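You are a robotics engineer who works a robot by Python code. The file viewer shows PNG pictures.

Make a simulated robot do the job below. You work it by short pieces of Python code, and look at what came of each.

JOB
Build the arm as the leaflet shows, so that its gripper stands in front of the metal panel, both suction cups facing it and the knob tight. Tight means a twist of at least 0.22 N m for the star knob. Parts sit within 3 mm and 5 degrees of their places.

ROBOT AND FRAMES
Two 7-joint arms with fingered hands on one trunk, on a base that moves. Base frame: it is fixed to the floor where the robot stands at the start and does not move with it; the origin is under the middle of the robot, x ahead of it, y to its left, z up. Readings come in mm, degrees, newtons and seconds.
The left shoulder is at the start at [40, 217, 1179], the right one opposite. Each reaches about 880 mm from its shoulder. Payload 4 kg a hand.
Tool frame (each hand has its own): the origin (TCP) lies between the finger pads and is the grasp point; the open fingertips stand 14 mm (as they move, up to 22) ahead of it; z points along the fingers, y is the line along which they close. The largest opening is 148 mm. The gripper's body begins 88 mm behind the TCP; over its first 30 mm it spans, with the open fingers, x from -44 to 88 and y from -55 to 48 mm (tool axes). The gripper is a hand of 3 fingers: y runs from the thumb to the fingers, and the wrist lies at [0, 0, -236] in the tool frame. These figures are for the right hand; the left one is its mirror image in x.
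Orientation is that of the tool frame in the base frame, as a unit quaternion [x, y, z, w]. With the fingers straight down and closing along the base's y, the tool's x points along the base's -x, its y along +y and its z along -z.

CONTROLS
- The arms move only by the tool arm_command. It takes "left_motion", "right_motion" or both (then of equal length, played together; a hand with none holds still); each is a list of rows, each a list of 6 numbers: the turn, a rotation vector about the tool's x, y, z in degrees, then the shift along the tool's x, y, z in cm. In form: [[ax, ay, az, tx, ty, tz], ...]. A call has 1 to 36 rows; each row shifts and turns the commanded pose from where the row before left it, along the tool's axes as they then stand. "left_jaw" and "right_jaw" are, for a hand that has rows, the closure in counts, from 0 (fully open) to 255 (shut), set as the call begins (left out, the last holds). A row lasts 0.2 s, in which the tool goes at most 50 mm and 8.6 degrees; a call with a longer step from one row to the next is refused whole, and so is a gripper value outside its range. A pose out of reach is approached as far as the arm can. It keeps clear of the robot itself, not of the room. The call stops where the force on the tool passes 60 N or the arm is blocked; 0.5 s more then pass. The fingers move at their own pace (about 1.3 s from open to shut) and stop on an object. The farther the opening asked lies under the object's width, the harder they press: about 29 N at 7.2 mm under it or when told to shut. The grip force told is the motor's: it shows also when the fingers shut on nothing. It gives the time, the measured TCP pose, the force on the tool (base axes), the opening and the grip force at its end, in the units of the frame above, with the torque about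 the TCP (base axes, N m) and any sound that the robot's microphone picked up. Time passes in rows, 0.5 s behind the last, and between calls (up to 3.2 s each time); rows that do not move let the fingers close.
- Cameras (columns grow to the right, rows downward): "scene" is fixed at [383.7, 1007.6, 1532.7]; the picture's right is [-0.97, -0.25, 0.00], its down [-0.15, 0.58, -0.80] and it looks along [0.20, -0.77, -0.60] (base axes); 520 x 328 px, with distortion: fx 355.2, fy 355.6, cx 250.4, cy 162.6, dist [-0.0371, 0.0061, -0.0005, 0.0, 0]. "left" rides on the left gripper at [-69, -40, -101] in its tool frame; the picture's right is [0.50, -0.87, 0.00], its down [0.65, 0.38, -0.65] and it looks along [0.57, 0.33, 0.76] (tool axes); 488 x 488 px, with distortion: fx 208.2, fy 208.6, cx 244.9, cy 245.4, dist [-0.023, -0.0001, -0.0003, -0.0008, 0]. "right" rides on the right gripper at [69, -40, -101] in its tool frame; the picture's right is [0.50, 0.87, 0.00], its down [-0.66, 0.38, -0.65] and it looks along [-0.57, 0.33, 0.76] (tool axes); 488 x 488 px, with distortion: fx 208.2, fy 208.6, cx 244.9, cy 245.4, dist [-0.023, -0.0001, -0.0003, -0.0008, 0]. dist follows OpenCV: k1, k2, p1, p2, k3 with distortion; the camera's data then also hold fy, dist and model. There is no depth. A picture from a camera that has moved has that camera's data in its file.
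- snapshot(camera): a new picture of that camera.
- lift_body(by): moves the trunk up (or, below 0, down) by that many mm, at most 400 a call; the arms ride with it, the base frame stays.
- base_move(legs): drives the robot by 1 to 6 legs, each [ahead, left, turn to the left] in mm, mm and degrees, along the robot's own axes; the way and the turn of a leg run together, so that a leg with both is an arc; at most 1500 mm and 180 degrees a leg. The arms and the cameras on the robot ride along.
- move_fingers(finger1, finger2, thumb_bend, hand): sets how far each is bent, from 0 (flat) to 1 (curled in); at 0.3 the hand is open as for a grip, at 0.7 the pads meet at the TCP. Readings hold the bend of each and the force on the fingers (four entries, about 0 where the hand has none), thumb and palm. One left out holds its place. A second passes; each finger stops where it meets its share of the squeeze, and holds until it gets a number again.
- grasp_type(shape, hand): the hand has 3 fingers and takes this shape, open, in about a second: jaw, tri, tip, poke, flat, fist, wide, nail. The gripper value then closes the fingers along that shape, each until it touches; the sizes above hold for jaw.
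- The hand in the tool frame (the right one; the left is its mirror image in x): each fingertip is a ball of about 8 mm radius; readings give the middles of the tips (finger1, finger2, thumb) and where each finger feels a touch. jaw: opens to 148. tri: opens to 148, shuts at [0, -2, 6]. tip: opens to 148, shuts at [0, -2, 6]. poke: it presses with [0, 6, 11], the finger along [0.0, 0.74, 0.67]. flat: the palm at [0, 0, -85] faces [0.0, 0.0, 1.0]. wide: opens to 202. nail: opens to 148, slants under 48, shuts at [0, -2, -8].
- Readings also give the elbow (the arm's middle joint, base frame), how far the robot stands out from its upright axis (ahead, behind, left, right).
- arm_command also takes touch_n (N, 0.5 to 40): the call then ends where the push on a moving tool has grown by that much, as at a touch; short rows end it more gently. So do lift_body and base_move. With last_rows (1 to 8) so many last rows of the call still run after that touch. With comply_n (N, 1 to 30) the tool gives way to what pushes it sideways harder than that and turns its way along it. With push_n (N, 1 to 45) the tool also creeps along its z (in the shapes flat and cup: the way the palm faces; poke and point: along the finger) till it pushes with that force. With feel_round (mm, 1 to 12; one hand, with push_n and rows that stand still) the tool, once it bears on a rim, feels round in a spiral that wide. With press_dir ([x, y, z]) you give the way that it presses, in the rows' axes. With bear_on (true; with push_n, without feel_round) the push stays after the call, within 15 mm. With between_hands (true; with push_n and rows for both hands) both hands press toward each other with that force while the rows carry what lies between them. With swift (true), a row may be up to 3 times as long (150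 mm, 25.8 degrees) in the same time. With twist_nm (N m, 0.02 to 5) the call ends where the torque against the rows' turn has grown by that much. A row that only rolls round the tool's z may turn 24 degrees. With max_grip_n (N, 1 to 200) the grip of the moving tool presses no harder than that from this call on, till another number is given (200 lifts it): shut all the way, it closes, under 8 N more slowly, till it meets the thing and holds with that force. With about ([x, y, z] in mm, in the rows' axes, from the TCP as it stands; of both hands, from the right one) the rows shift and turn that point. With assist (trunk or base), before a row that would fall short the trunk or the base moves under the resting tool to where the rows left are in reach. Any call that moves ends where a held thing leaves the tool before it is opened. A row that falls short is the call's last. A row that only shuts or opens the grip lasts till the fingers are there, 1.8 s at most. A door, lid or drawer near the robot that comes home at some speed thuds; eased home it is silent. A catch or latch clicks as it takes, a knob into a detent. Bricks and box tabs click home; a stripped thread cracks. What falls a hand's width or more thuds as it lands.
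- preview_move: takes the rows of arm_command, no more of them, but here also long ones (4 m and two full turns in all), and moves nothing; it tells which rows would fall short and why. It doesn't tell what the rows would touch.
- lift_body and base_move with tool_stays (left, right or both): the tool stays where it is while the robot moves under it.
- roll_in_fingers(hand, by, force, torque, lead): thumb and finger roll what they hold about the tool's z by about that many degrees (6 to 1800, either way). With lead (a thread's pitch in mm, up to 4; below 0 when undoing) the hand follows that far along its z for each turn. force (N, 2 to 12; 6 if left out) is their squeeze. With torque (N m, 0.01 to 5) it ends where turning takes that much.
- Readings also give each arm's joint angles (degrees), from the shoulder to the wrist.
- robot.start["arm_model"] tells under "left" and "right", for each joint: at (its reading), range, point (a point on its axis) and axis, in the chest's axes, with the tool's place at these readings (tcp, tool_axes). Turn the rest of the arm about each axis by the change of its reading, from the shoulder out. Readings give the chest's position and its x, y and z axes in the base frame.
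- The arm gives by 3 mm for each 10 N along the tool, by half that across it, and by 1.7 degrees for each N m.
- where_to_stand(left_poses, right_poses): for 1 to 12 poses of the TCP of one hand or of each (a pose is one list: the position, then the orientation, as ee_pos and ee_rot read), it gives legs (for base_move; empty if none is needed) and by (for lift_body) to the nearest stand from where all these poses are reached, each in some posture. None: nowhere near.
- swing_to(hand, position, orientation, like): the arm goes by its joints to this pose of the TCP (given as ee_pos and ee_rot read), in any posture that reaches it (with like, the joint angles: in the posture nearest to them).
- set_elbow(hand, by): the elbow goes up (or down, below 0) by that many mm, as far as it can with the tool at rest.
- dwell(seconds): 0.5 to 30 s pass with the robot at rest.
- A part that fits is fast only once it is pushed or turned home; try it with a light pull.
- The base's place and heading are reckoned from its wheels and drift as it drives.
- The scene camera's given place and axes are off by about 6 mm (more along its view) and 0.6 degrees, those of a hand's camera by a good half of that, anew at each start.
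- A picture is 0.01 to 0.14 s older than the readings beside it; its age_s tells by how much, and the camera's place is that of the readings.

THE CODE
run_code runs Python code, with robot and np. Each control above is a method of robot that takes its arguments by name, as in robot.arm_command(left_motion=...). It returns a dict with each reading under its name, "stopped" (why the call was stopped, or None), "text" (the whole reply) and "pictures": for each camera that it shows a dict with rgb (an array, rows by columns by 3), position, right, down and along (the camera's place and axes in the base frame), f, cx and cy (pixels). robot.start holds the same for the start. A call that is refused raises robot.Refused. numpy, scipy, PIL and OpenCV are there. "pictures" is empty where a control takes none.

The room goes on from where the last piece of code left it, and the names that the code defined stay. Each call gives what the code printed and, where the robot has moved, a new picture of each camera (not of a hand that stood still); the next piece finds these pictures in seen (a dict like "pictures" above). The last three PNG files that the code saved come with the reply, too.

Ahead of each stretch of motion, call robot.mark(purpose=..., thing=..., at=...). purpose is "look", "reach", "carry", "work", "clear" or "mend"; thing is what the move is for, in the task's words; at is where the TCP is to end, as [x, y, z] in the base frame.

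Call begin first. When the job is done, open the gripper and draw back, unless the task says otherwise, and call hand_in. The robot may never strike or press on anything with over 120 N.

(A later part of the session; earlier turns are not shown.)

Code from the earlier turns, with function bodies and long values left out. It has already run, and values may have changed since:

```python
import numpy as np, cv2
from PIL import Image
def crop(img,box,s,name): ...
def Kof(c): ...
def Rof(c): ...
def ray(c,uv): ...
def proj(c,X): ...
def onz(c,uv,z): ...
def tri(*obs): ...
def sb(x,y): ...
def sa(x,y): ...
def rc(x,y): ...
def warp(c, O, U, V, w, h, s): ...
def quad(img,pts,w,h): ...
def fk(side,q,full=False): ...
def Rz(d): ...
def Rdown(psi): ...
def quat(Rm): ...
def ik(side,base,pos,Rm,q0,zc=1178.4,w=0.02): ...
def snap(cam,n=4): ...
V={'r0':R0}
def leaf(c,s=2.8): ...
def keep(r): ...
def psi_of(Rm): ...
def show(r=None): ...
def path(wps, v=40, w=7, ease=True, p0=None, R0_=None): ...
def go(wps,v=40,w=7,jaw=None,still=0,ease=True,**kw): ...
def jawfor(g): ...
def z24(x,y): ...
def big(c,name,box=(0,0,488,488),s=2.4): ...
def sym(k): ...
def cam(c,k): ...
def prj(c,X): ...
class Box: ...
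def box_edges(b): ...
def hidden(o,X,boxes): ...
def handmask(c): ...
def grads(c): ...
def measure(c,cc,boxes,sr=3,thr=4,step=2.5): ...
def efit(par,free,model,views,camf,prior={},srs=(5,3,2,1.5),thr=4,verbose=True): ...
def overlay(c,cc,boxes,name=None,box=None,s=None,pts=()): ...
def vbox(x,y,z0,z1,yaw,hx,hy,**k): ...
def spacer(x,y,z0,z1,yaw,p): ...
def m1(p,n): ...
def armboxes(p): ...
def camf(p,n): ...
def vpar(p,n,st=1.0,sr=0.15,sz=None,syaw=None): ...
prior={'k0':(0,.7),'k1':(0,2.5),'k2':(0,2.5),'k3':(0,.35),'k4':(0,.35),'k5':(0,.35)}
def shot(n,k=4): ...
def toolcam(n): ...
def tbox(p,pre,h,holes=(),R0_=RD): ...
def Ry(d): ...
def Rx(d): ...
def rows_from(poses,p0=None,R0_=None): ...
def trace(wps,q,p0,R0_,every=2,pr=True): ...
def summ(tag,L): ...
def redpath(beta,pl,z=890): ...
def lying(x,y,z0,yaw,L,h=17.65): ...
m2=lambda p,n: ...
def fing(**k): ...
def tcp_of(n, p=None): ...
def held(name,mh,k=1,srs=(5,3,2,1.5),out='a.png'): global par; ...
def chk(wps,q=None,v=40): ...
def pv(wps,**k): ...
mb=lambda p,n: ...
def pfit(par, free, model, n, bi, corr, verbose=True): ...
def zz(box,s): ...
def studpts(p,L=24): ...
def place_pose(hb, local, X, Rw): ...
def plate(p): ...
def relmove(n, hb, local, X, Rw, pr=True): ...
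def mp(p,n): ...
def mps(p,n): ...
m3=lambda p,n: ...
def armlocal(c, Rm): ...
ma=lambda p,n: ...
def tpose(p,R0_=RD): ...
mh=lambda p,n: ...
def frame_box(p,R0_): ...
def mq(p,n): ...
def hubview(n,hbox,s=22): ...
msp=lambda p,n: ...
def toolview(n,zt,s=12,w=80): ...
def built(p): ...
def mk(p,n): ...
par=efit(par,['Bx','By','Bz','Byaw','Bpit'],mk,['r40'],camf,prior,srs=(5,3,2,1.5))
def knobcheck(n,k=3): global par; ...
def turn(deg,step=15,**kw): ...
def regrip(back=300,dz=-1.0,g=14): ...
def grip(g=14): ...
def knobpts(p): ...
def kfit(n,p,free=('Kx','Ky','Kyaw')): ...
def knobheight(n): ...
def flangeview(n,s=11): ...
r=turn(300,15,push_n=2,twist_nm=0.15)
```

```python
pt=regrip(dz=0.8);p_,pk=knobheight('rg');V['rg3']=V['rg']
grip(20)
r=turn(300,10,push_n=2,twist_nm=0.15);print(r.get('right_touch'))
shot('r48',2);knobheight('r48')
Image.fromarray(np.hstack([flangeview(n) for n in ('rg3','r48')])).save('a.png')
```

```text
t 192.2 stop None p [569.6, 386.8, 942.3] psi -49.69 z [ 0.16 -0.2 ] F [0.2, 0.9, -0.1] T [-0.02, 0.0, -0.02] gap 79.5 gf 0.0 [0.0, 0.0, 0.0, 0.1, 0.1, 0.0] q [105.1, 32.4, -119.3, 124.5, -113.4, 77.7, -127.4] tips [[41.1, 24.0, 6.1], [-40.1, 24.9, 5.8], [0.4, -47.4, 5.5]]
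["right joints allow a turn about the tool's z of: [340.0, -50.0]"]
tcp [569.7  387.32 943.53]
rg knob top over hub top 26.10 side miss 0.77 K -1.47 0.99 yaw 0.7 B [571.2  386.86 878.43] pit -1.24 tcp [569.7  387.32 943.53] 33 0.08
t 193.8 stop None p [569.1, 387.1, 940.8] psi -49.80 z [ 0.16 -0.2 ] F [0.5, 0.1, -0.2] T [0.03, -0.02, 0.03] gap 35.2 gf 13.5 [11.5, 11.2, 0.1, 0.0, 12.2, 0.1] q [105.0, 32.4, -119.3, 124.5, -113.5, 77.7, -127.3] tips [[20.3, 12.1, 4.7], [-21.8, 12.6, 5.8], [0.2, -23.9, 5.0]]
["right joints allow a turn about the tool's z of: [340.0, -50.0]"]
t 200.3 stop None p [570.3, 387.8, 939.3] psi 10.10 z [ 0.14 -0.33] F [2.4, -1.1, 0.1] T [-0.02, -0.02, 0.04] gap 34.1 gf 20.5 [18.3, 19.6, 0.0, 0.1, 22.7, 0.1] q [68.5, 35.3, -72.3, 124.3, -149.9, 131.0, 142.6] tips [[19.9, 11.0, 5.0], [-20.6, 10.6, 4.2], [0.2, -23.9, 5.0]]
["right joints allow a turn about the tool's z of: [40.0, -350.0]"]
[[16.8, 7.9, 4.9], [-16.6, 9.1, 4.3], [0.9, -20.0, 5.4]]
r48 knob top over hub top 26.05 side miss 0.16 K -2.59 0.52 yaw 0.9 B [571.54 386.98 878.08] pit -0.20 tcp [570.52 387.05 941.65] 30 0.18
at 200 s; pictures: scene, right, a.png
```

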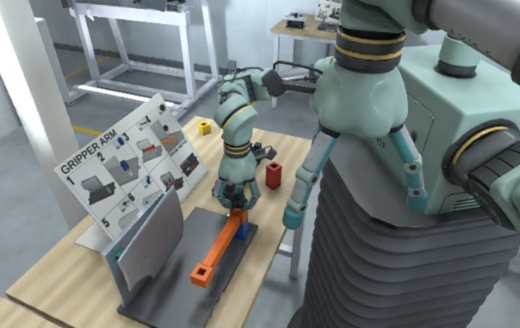

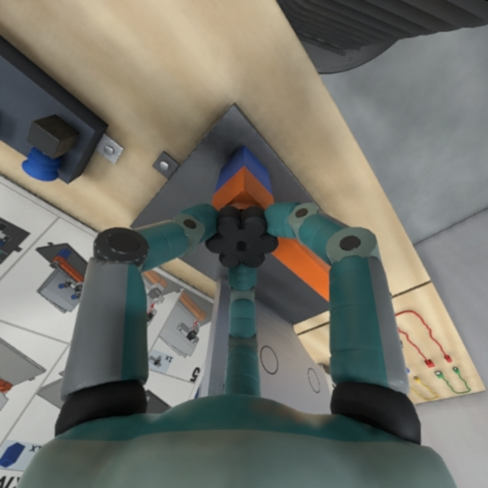

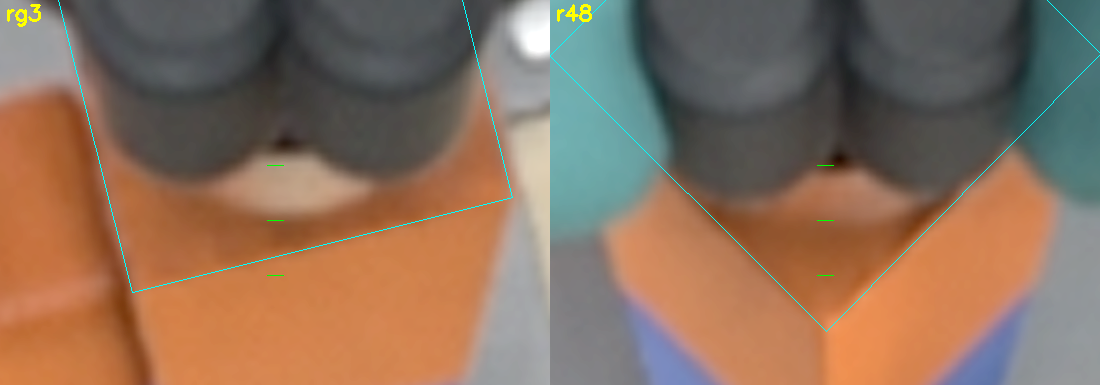

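```python
pt=regrip(dz=-2.0);p_,pk=knobheight('rg');V['rg4']=V['rg']
grip(20)
r=turn(300,10,push_n=2,twist_nm=0.15);print(r.get('right_touch'))
shot('r49',2);knobheight('r49')
Image.fromarray(np.hstack([flangeview(n) for n in ('rg4','r49')])).save('a.png')
```

```text
t 205.6 stop None p [568.3, 387.1, 941.3] psi -49.65 z [ 0.21 -0.1 ] F [-0.2, 0.0, 0.1] T [-0.02, 0.01, -0.01] gap 79.9 gf 0.0 [0.0, 0.1, 0.1, 0.0, 0.1, 0.0] q [104.9, 32.4, -119.3, 124.6, -113.7, 77.7, -127.3] tips [[40.4, 23.3, 6.2], [-42.3, 23.8, 5.9], [0.3, -47.7, 6.4]]
["right joints allow a turn about the tool's z of: [340.0, -50.0]"]
tcp [568.46 387.   942.83]
rg knob top over hub top 25.13 side miss 0.82 K -1.58 0.83 yaw 0.8 B [570.15 386.32 878.42] pit -1.20 tcp [568.46 387.   942.83] 33 0.1
t 207.6 stop None p [570.1, 386.8, 940.8] psi -49.69 z [ 0.21 -0.1 ] F [0.7, -0.2, -0.3] T [-0.01, 0.02, 0.02] gap 34.6 gf 13.2 [11.9, 13.2, 0.1, 0.0, 13.8, 0.0] q [104.8, 32.4, -119.3, 124.5, -113.7, 77.7, -127.3] tips [[21.9, 12.3, 5.0], [-21.7, 11.8, 4.9], [0.3, -23.2, 5.2]]
["right joints allow a turn about the tool's z of: [340.0, -50.0]"]
t 214.1 stop None p [570.2, 387.8, 938.4] psi 10.21 z [ 0.15 -0.45] F [1.9, 2.1, 2.3] T [-0.04, -0.02, 0.05] gap 35.5 gf 20.0 [16.4, 18.0, 0.1, 0.1, 21.7, 0.0] q [68.3, 35.4, -72.4, 124.2, -150.0, 130.8, 142.5] tips [[20.0, 11.2, 4.9], [-21.5, 11.5, 4.9], [-0.3, -23.7, 5.5]]
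["right joints allow a turn about the tool's z of: [40.0, -350.0]"]
[[16.7, 7.8, 5.4], [-17.9, 8.1, 5.5], [1.2, -19.6, 4.6]]
r49 knob top over hub top 26.10 side miss 0.43 K -2.89 0.48 yaw 1.1 B [571.13 387.52 876.8 ] pit 0.90 tcp [569.63 387.47 940.03] 30 0.14
at 214 s; pictures: scene, a.png
```

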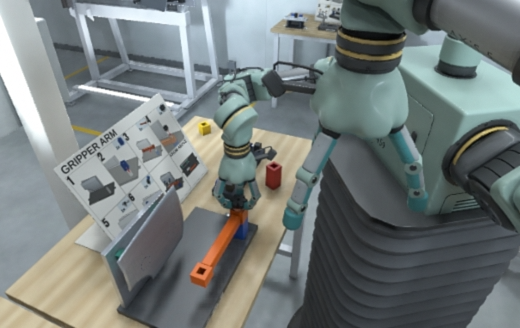

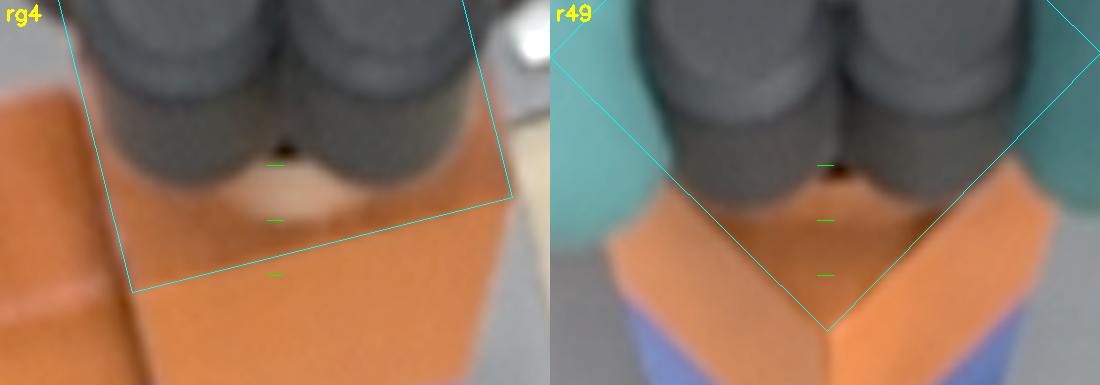

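```python
pt=regrip(dz=-2.0);p_,pk=knobheight('rg');V['rg5']=V['rg']
grip(22)
r=turn(300,9,push_n=2,twist_nm=0.15);print(r.get('right_touch'))
shot('r50',2);knobheight('r50')
Image.fromarray(np.hstack([flangeview(n) for n in ('rg5','r50')])).save('a.png')
```

```text
t 219.2 stop None p [569.8, 387.4, 939.8] psi -49.54 z [ 0.31 -0.14] F [-0.3, 0.4, -0.5] T [0.02, 0.0, 0.01] gap 79.3 gf 0.1 [0.0, 0.0, 0.1, 0.0, 0.0, 0.0] q [104.9, 32.3, -119.6, 124.6, -113.8, 77.4, -127.2] tips [[40.7, 23.7, 4.6], [-41.9, 24.1, 5.5], [-0.1, -47.2, 5.8]]
["right joints allow a turn about the tool's z of: [340.0, -50.0]"]
tcp [568.68 387.81 941.4 ]
rg knob top over hub top 23.97 side miss 0.30 K -1.42 0.90 yaw 1.2 B [569.99 387.72 878.43] pit -0.02 tcp [568.68 387.81 941.4 ] 32 0.07
t 220.8 stop None p [569.5, 386.5, 939.1] psi -49.54 z [ 0.42 -0.19] F [0.4, 0.3, 0.1] T [-0.01, 0.03, -0.06] gap 34.8 gf 15.2 [13.4, 15.1, 0.0, 0.0, 15.9, 0.0] q [104.9, 32.3, -119.6, 124.6, -113.9, 77.4, -127.0] tips [[21.2, 11.9, 5.3], [-20.5, 12.4, 4.8], [0.3, -22.9, 4.5]]
["right joints allow a turn about the tool's z of: [340.0, -50.0]"]
t 223.2 stop stopped in row 8 (right hand): the torque grew by the amount asked; the commanded pose is now the measured one p [570.7, 386.4, 938.5] psi -112.17 z [ 0.1  -0.35] F [0.2, -0.8, 1.3] T [-0.01, 0.01, 0.06] gap 35.2 gf 22.1 [18.5, 20.2, 0.1, 0.0, 22.0, 0.0] q [98.6, 34.7, -111.4, 124.2, -118.7, 86.4, -68.7] tips [[21.2, 11.9, 5.3], [-20.3, 12.2, 5.0], [0.3, -22.9, 4.5]]
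["right joints allow a turn about the tool's z of: [280.0, -110.0]", 'stopped in row 8 (right hand): the torque grew by the amount asked; the commanded pose is now the measured one']
[[18.3, 8.2, 5.1], [-17.2, 9.9, 4.9], [0.8, -19.3, 4.9]]
r50 knob top over hub top 27.11 side miss 0.07 K -1.85 1.35 yaw -0.7 B [568.96 384.93 873.25] pit -0.59 tcp [568.53 387.51 939.79] 32 0.18
at 223 s; pictures: scene, right, a.png
```

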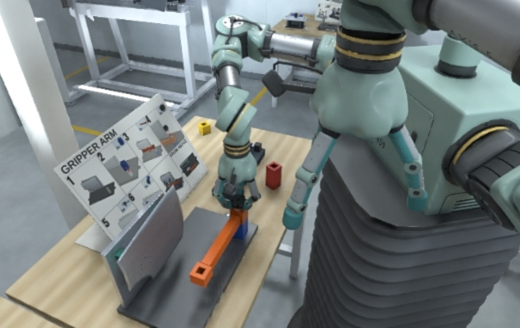

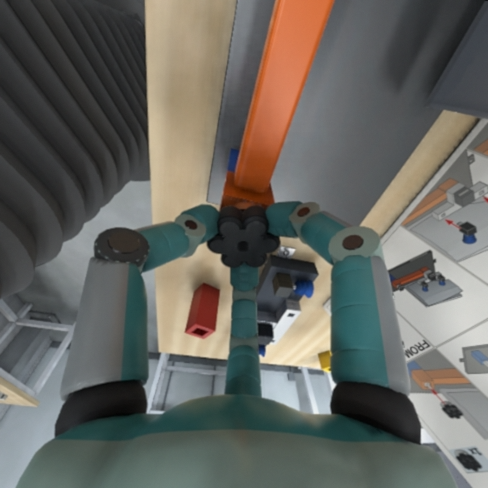

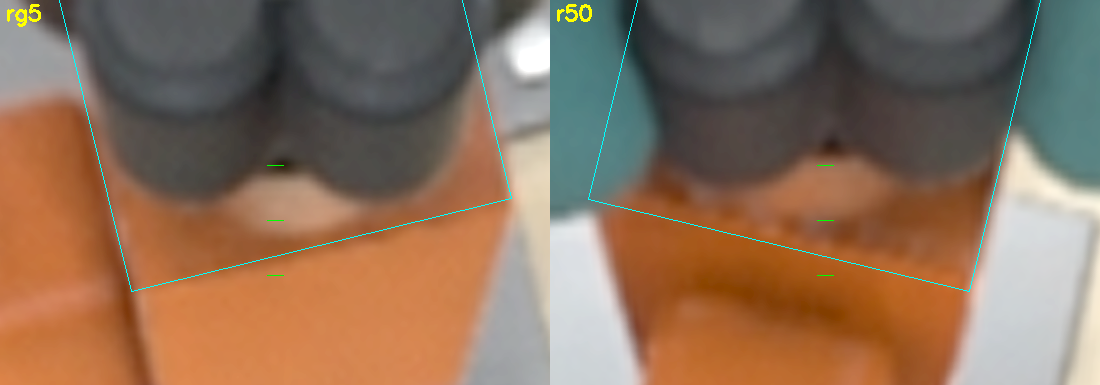

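```python
robot.mark(purpose='work',thing='star knob: tighten',at=[570,387,938])
def torque(n=3):
    T=[robot.dwell(seconds=0.5)['right_ft_torque'][2] for i in range(n)];return np.mean(T),T
r=keep(robot.arm_command(right_motion=[[0,0,1.5,0,0,0]]*8+[[0]*6],twist_nm=0.3,max_grip_n=26));show()
```

```text
t 225.9 stop None p [570.5, 386.0, 938.3] psi -123.18 z [0.1  0.05] F [2.5, -1.9, 0.0] T [-0.02, 0.03, 0.29] gap 35.2 gf 26.1 [22.9, 23.6, 0.0, 0.0, 28.0, 0.0] q [97.4, 35.2, -109.9, 124.6, -120.1, 88.0, -58.0] tips [[21.0, 10.9, 5.1], [-20.3, 12.2, 5.0], [0.3, -22.9, 4.5]]
["right joints allow a turn about the tool's z of: [270.0, -120.0]"]
at 226 s; pictures: scene, right
```

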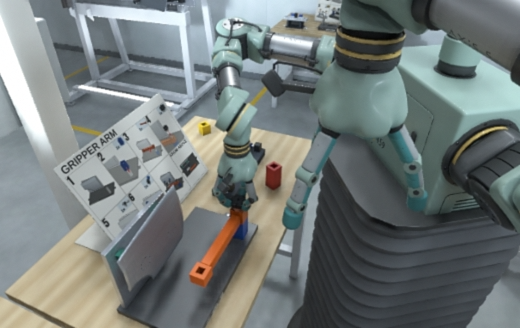

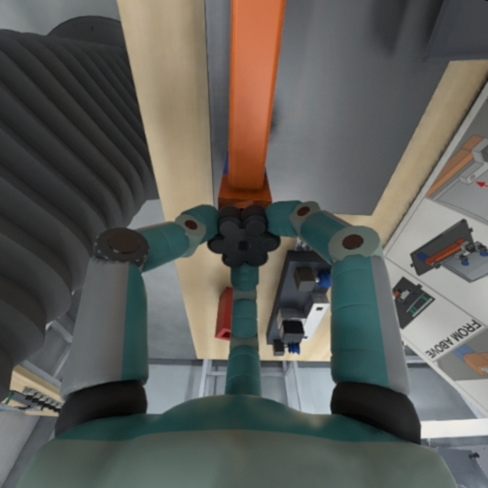

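```python
r=keep(robot.arm_command(right_motion=[[0,0,1.5,0,0,0]]*4+[[0]*6]*2,twist_nm=0.16));show()
print(torque(2))
shot('r51',2);pk,_,_=kfit('r51',par);print(pk['Kyaw'],psi_of(tcp_of('r51')[1]))
```

```text
t 227.1 stop None p [570.5, 386.1, 938.3] psi -129.07 z [-0.1  -0.05] F [1.2, -1.0, 0.4] T [0.01, -0.01, 0.39] gap 35.2 gf 25.7 [22.5, 24.0, 0.1, 0.0, 28.5, 0.1] q [96.7, 35.4, -108.9, 124.1, -120.1, 88.9, -53.0] tips [[21.0, 10.9, 5.1], [-20.3, 12.2, 5.0], [0.3, -22.9, 4.5]]
["right joints allow a turn about the tool's z of: [260.0, -130.0]"]
(np.float64(0.37), [0.38, 0.36])
-2.42153331902335 -128.96018356232284
at 228 s; pictures: scene, right
```

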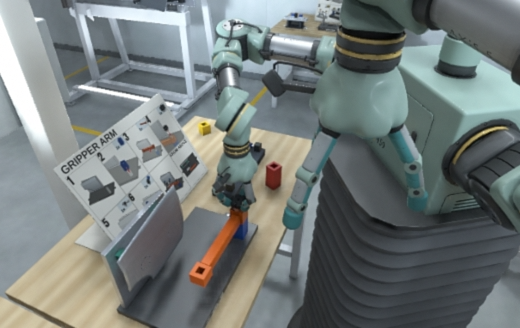

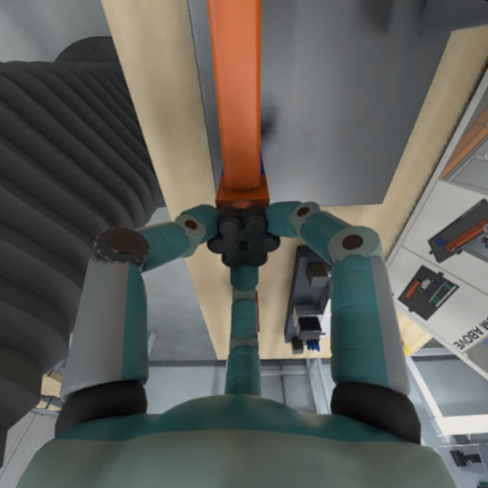

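```python
def Tlocal(c,Rm,p):
    # origin: underside of the stem, on the peg's axis; x toward the crossbar
    f=lambda x,y,z0,z1,hx,hy,**k:Box(c+Rm@np.array([x,y,(z0+z1)/2]),Rm,(hx,hy,(z1-z0)/2),**k)
    return [f((p['Ts0']+p['Tbx']-p['Tbw'])/2,0,0,p['Tsh'],(p['Tbx']-p['Tbw']-p['Ts0'])/2,p['Tsw']),
            f(p['Tbx'],0,0,p['Tbh'],p['Tbw'],p['Tbl'],holes=[(0,p['Thy'],p['Thh']),(0,-p['Thy'],p['Thh'])]),
            f(p['Tkx'],0,p['Tsh'],p['Tkh'],p['Tkl'],p['Tkw'])]
def cuplocal(c,Rm,p):
    return [Box(c+Rm@np.array([0,0,p['Ch']/2]),Rm,(p['Cl'],p['Cw'],p['Ch']/2)),Box(c+Rm@np.array([32,0,p['Ch']/2]),Rm,(15,11,11),ghost=True)]
def holder(p,n=''):
    Q=Rz(p['Hyaw']);o=np.array([p['Tx'],p['Ty'],p['Hz']]);hc=o+Q@np.array([p['Hcx'],p['Hcy'],0])
    return [vbox(hc[0],hc[1],p['Hz']-p['Hth'],p['Hz'],p['Hyaw'],p['Hhx'],p['Hhy'])]+Tlocal(o,Q,p)+cuplocal(o+Q@np.array([p['C1x'],p['C1y'],0]),Q,p)+cuplocal(o+Q@np.array([p['C2x'],p['C2y'],0]),Q,p)
par.update(Tx=636,Ty=119,Hz=821,Hyaw=-6.5,Hcx=15,Hcy=0,Hth=20,Hhx=37,Hhy=136,Ts0=-17,Tsh=29,Tsw=17,Tbx=39,Tbw=13,Tbl=65,Tbh=29,Thy=50,Thh=5.5,Tkx=0,Tkh=52,Tkl=17,Tkw=13,Ch=26,Cl=11,Cw=11,C1x=0,C1y=-116,C2x=0,C2y=116)
for n,f,bx in [('r2','a.png',(240,70,350,275)),('r21','b.png',(0,0,260,240)),('r6','c.png',(0,60,260,340))]: overlay(V[n],camf(par,n),holder(par),f,box=bx)
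```

```text
at 228 s; pictures: a.png, b.png, c.png
```

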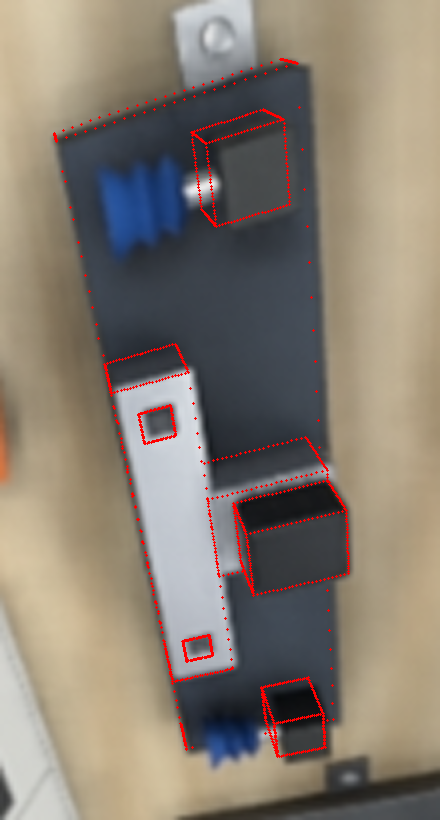

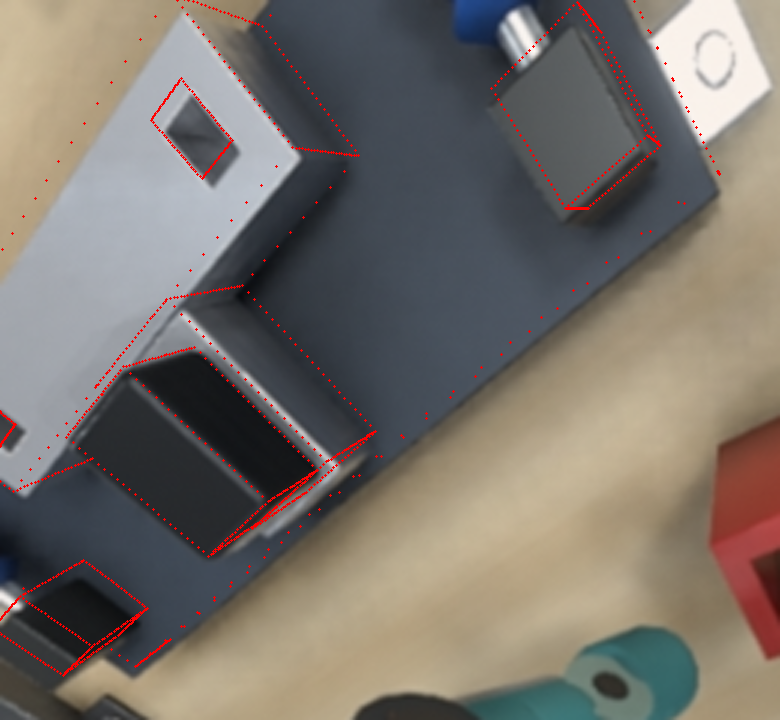

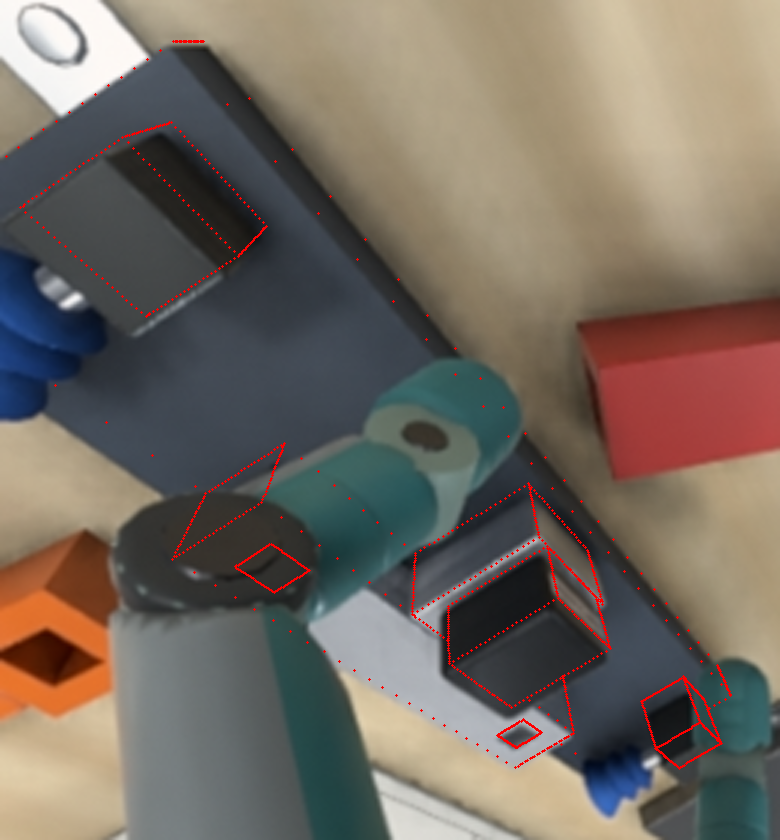

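```python
par.update(Tx=635,Ty=119,Hcx=14,Hhx=38,C1x=-1,C1y=-114,C2x=-1,C2y=115,Ch=28,Tkh=53.5,Cl=11.5,Cw=11.5)
views=['r2','r6','r7','r21','r22','r12','r5']
VP=[]
for n in views:
    for i in range(6): par[n+'_%d'%i]=0
    VP+=vpar(par,n,1.3,.15)
TS=['Tx','Ty','Hz','Hyaw','Hcx','Hcy','Hth','Hhx','Hhy','Ts0','Tsh','Tsw','Tbx','Tbw','Tbl','Tbh','Thy','Thh','Tkx','Tkh','Tkl','Tkw','Ch','Cl','Cw','C1x','C1y','C2x','C2y']
prior['Ts0']=(-17,1);prior['Tkx']=(0,.3)
import time;t0=time.time()
par=efit(par,TS+VP,holder,views,camf,prior,srs=(5,3,2,1.5),thr=3);print(time.time()-t0)
for n,f,bx in [('r12','a.png',(150,0,450,140)),('r21','b.png',(0,0,260,240)),('r6','c.png',(0,60,260,340))]: overlay(V[n],camf(par,n),holder(par),f,box=bx,s=4)
```

```text
Tx=635.67(0.74)  Ty=119.03(0.62)  Hz=823.78(1.20)  Hyaw=-6.48(0.09)  Hcx=13.74(0.26)  Hcy=0.45(0.18)  Hth=16.59(0.21)  Hhx=38.24(0.20)  Hhy=136.06(0.55)  Ts0=-18.58(0.24)  Tsh=24.79(0.14)  Tsw=16.68(0.11)  Tbx=37.96(0.28)  Tbw=12.87(0.07)  Tbl=65.33(0.28)  Tbh=23.43(0.15)  Thy=50.21(0.23)  Thh=5.10(0.06)  Tkx=0.05(0.21)  Tkh=48.26(0.24)  Tkl=17.35(0.08)  Tkw=13.84(0.08)  Ch=27.72(0.19)  Cl=10.54(0.05)  Cw=10.79(0.06)  C1x=-2.18(0.23)  C1y=-114.84(0.49)  C2x=-1.19(0.24)  C2y=116.67(0.50)  r2_0=-1.49(0.91)  r2_1=-0.45(0.69)  r2_2=0.04(0.65)  r2_3=0.02(0.08)  r2_4=-0.03(0.10)  r2_5=-0.08(0.09)  r6_0=0.78(0.68)  r6_1=0.84(0.57)  r6_2=1.04(0.67)  r6_3=-0.82(0.10)  r6_4=-0.00(0.09)  r6_5=0.54(0.10)  r7_0=0.19(0.66)  r7_1=-0.55(0.57)  r7_2=-1.70(0.88)  r7_3=-0.41(0.10)  r7_4=-0.51(0.24)  r7_5=1.00(0.14)  r21_0=0.64(0.69)  r21_1=-0.05(0.55)  r21_2=-0.07(0.61)  r21_3=-0.22(0.08)  r21_4=0.32(0.11)  r21_5=-0.31(0.09)  r22_0=-2.21(0.68)  r22_1=-2.35(0.56)  r22_2=-4.31(0.74)  r22_3=1.19(0.07)  r22_4=-0.87(0.12)  r22_5=-0.24(0.09)  r12_0=2.65(0.69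)  r12_1=6.96(0.80)  r12_2=3.28(0.95)  r12_3=-1.63(0.08)  r12_4=0.02(0.08)  r12_5=0.01(0.08)  r5_0=-0.81(1.08)  r5_1=0.31(0.89)  r5_2=0.12(0.83)  r5_3=0.01(0.10)  r5_4=0.14(0.19)  r5_5=0.00(0.09)
{'r2': (276, 0.33), 'r6': (278, 0.35), 'r7': (152, 0.36), 'r21': (451, 0.37), 'r22': (313, 0.33), 'r12': (234, 0.54), 'r5': (59, 0.22)}
54.97050595283508
at 228 s; pictures: a.png, b.png, c.png
```

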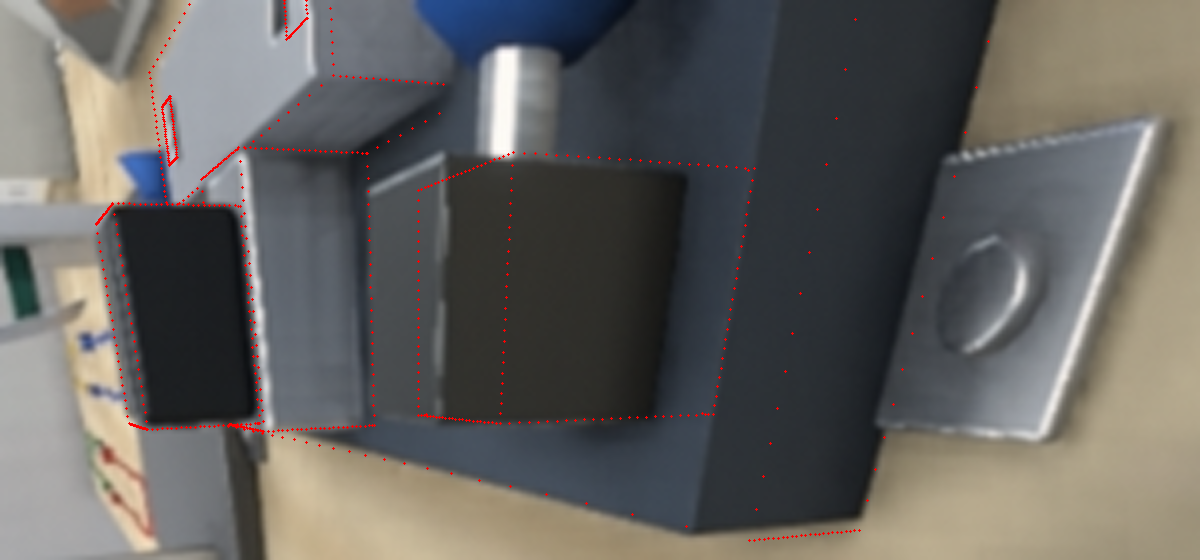

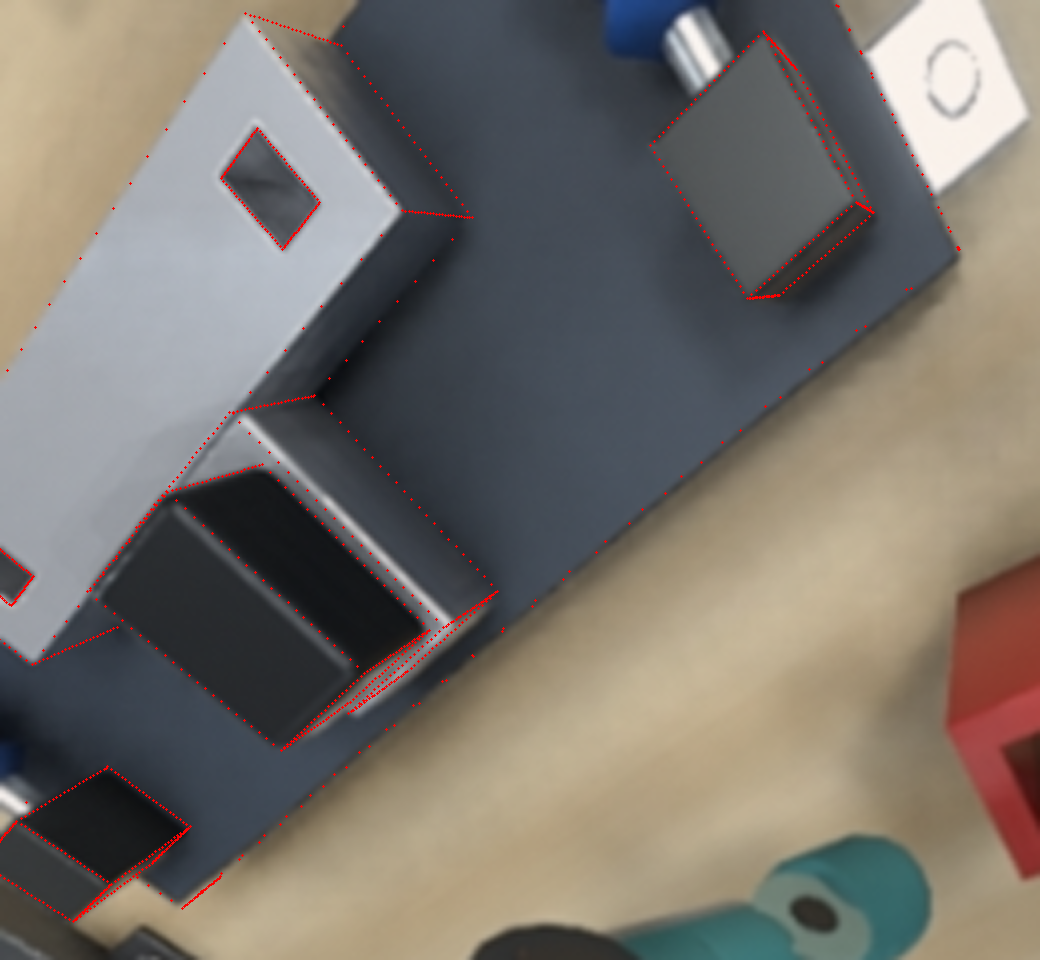

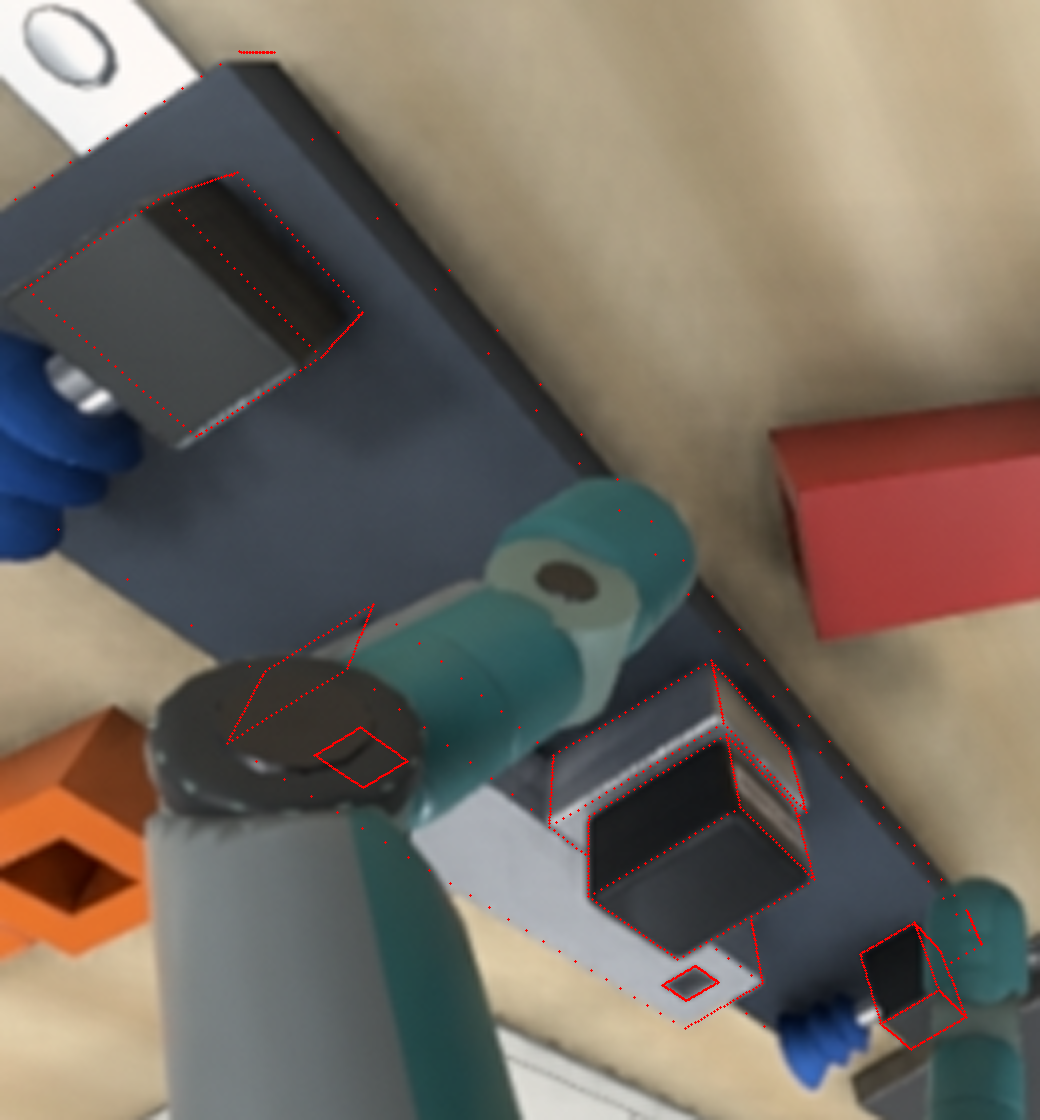

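```python
for n in views:
    for i in range(6): par[n+'_%d'%i]=0
for n,pp_ in [('r12',[(374,191),(441,156),(446,158),(686,174),(657,415),(437,422)])]:
    cc=camf(par,n);z=zz((150,0),4)
print('cup1 top',tri((camf(par,'r6'),zz((0,60),4)(180,447)),(camf(par,'r21'),zz((0,0),4)(651,146)),(camf(par,'r12'),zz((150,0),4)(372,191))))
print('cup1 top rear',tri((camf(par,'r6'),zz((0,60),4)(297,368)),(camf(par,'r21'),zz((0,0),4)(748,297)),(camf(par,'r12'),zz((150,0),4)(370,418))))
print('holder corner',tri((camf(par,'r6'),zz((0,60),4)(229,64)),(camf(par,'r21'),zz((0,0),4)(958,255)),(camf(par,'r12'),zz((150,0),4)(690,531))))
print('T bar corner',tri((camf(par,'r21'),zz((0,0),4)(402,210)),(camf(par,'r12'),zz((150,0),4)(315,76))))
```

```text
cup1 top (array([631.3,  14.9, 855. ]), [0.4, 0.2, 0.5])
cup1 top rear (array([610.4,  16.7, 856.6]), [1.1, 0.4, 1.5])
holder corner (array([595.4, -11.3, 826.7]), [0.9, 0.2, 1.0])
T bar corner (array([652.7,  52. , 848.9]), [0.2, 0.2])
at 228 s; pictures: none, as the robot has not moved
```

```python
par.update(Tx=634.5,Ty=119,Hz=825,Hth=24,Hcx=13.5,Hhx=38,Hhy=135,Ch=30,Cl=10.7,Cw=10.7,C1x=-1.5,C1y=-114.5,C2x=-1.5,C2y=115,Tsh=24,Tbh=24,Tkh=47.5,Ts0=-18)
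views=['r2','r6','r7','r21','r22','r12'];VP=[]
for n in views:
    VP+=vpar(par,n,1.3,.08)[:3]
par=efit(par,VP,holder,views,camf,{},srs=(5,3),thr=3)
par=efit(par,TS+VP,holder,views,camf,prior,srs=(3,2,1.5),thr=3)
for n,f,bx in [('r12','a.png',(150,0,450,140)),('r21','b.png',(0,0,260,240)),('r6','c.png',(0,60,260,340))]: overlay(V[n],camf(par,n),holder(par),f,box=bx,s=4)
```

```text
r2_0=-2.39(0.08)  r2_1=0.86(0.14)  r2_2=-0.74(0.32)  r6_0=-1.27(0.05)  r6_1=-0.17(0.03)  r6_2=-0.01(0.08)  r7_0=-1.36(0.09)  r7_1=0.97(0.04)  r7_2=-0.12(0.10)  r21_0=-0.26(0.04)  r21_1=-0.34(0.05)  r21_2=-0.94(0.09)  r22_0=-0.55(0.04)  r22_1=0.49(0.04)  r22_2=-1.29(0.07)  r12_0=0.97(0.04)  r12_1=-0.19(0.17)  r12_2=-0.67(0.06)
{'r2': (299, 0.45), 'r6': (318, 0.39), 'r7': (182, 1.14), 'r21': (482, 0.44), 'r22': (327, 0.51), 'r12': (320, 0.89)}
Tx=635.68(0.70)  Ty=118.36(1.00)  Hz=827.68(1.17)  Hyaw=-6.57(0.02)  Hcx=13.61(0.24)  Hcy=-0.91(0.19)  Hth=24.15(0.23)  Hhx=37.96(0.24)  Hhy=133.59(0.82)  Ts0=-19.44(0.25)  Tsh=22.11(0.15)  Tsw=17.04(0.12)  Tbx=37.71(0.32)  Tbw=12.73(0.08)  Tbl=65.11(0.40)  Tbh=21.67(0.16)  Thy=50.05(0.31)  Thh=5.14(0.06)  Tkx=0.05(0.21)  Tkh=45.31(0.28)  Tkl=17.38(0.11)  Tkw=13.73(0.10)  Ch=28.02(0.18)  Cl=10.36(0.07)  Cw=10.54(0.07)  C1x=-1.85(0.22)  C1y=-114.52(0.69)  C2x=-1.92(0.23)  C2y=113.95(0.71)  r2_0=-1.52(0.79)  r2_1=0.03(0.50)  r2_2=0.49(0.93)  r6_0=-0.26(0.58)  r6_1=-0.82(0.53)  r6_2=0.55(0.56)  r7_0=-0.98(0.60)  r7_1=0.56(0.50)  r7_2=1.32(0.73)  r21_0=0.86(0.57)  r21_1=-0.71(0.48)  r21_2=-0.81(0.57)  r22_0=0.27(0.57)  r22_1=-0.01(0.47)  r22_2=-0.69(0.59)  r12_0=1.85(0.59)  r12_1=0.98(0.66)  r12_2=-0.56(0.83)
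{'r2': (283, 0.31), 'r6': (311, 0.29), 'r7': (163, 0.37), 'r21': (467, 0.36), 'r22': (313, 0.34), 'r12': (284, 0.39)}
at 228 s; pictures: a.png, b.png, c.png
```

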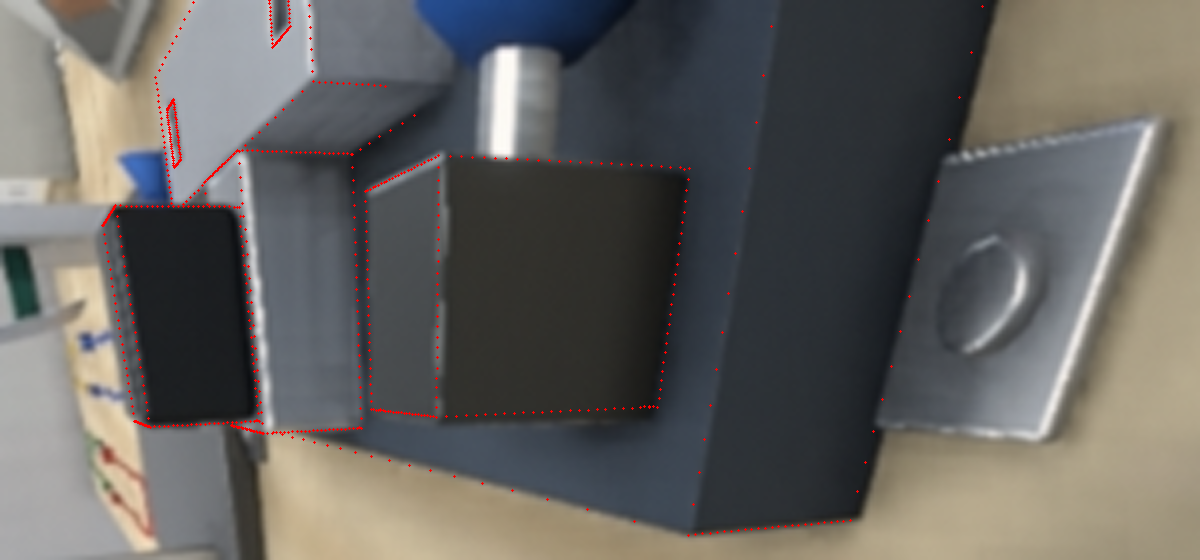

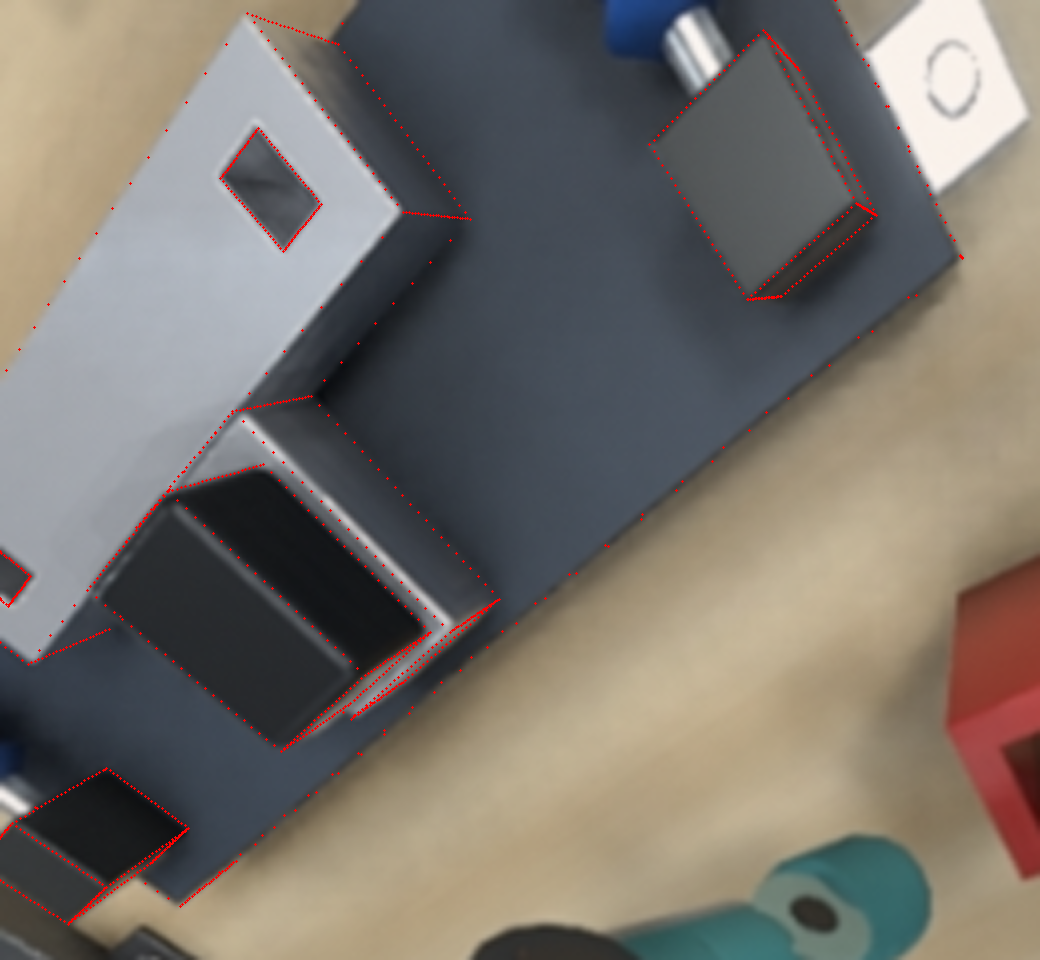

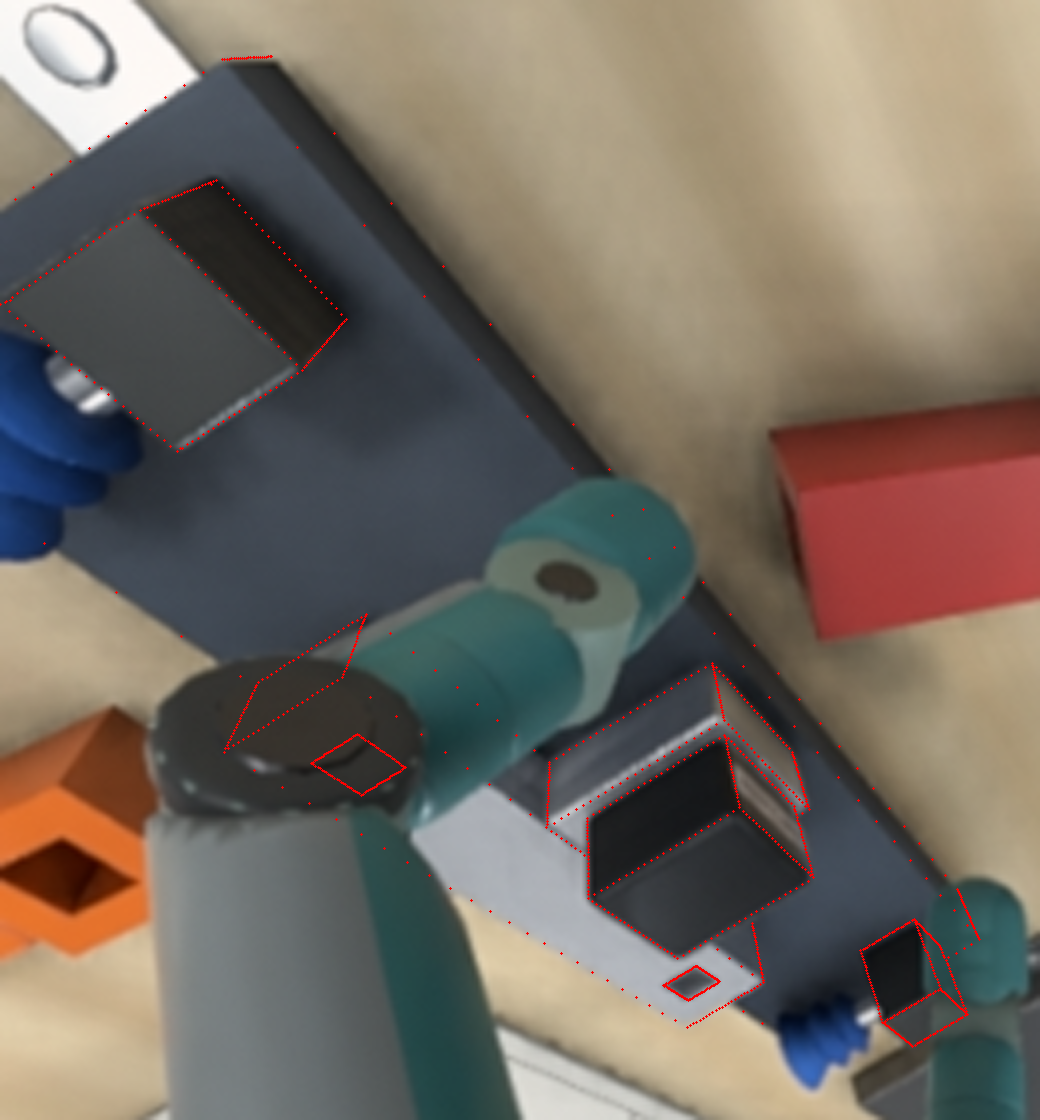

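```python
Qp=Rz(-6.55);Op=np.array([571,388.5,815.5])
loc=lambda X:(Qp.T@(np.array(X)-Op)).round(1)
C_=lambda n:camf(par,n)
X,e=tri((C_('r32'),(103,209)),(C_('r33'),(74,238)),(C_('r40'),(414,266)),(C_('r16'),(146,161)),(C_('r17'),(133,183)),(C_('r43'),(269,356)));print('mark1',loc(X),e)
X,e=tri((C_('r32'),(91,280)),(C_('r33'),(72,311)),(C_('r43'),(313,376)));print('mark2',loc(X),e)
# the panel's near end, seen along the plate, drawn in the plate's x-z plane
ims=[]
for n in ['r12','r17','r20']:
    im=warp(C_(n),Op+Qp@np.array([0,90,220.]),Qp[:,0],(0,0,-1),200,230,2.6).copy()
    for x in range(100,181,20): cv2.line(im,(int(x*2.6),0),(int(x*2.6),15),(255,0,0),1)
    for z_ in range(0,221,20): cv2.line(im,(0,int((220-z_)*2.6)),(15,int((220-z_)*2.6)),(255,0,0),1)
    ims.append(im)
Image.fromarray(np.hstack(ims)).save('a.png')
big(V['r16'],'b.png',(30,0,200,240),4);big(V['r17'],'c.png',(20,20,190,260),4)
```

```text
mark1 [ 99.4 147.5 127.6] [0.5, 1.0, 0.9, 1.0, 0.5, 2.3]
mark2 [ 99.3 242.5 129.4] [0.4, 1.5, 1.4]
at 228 s; pictures: a.png, b.png, c.png
```

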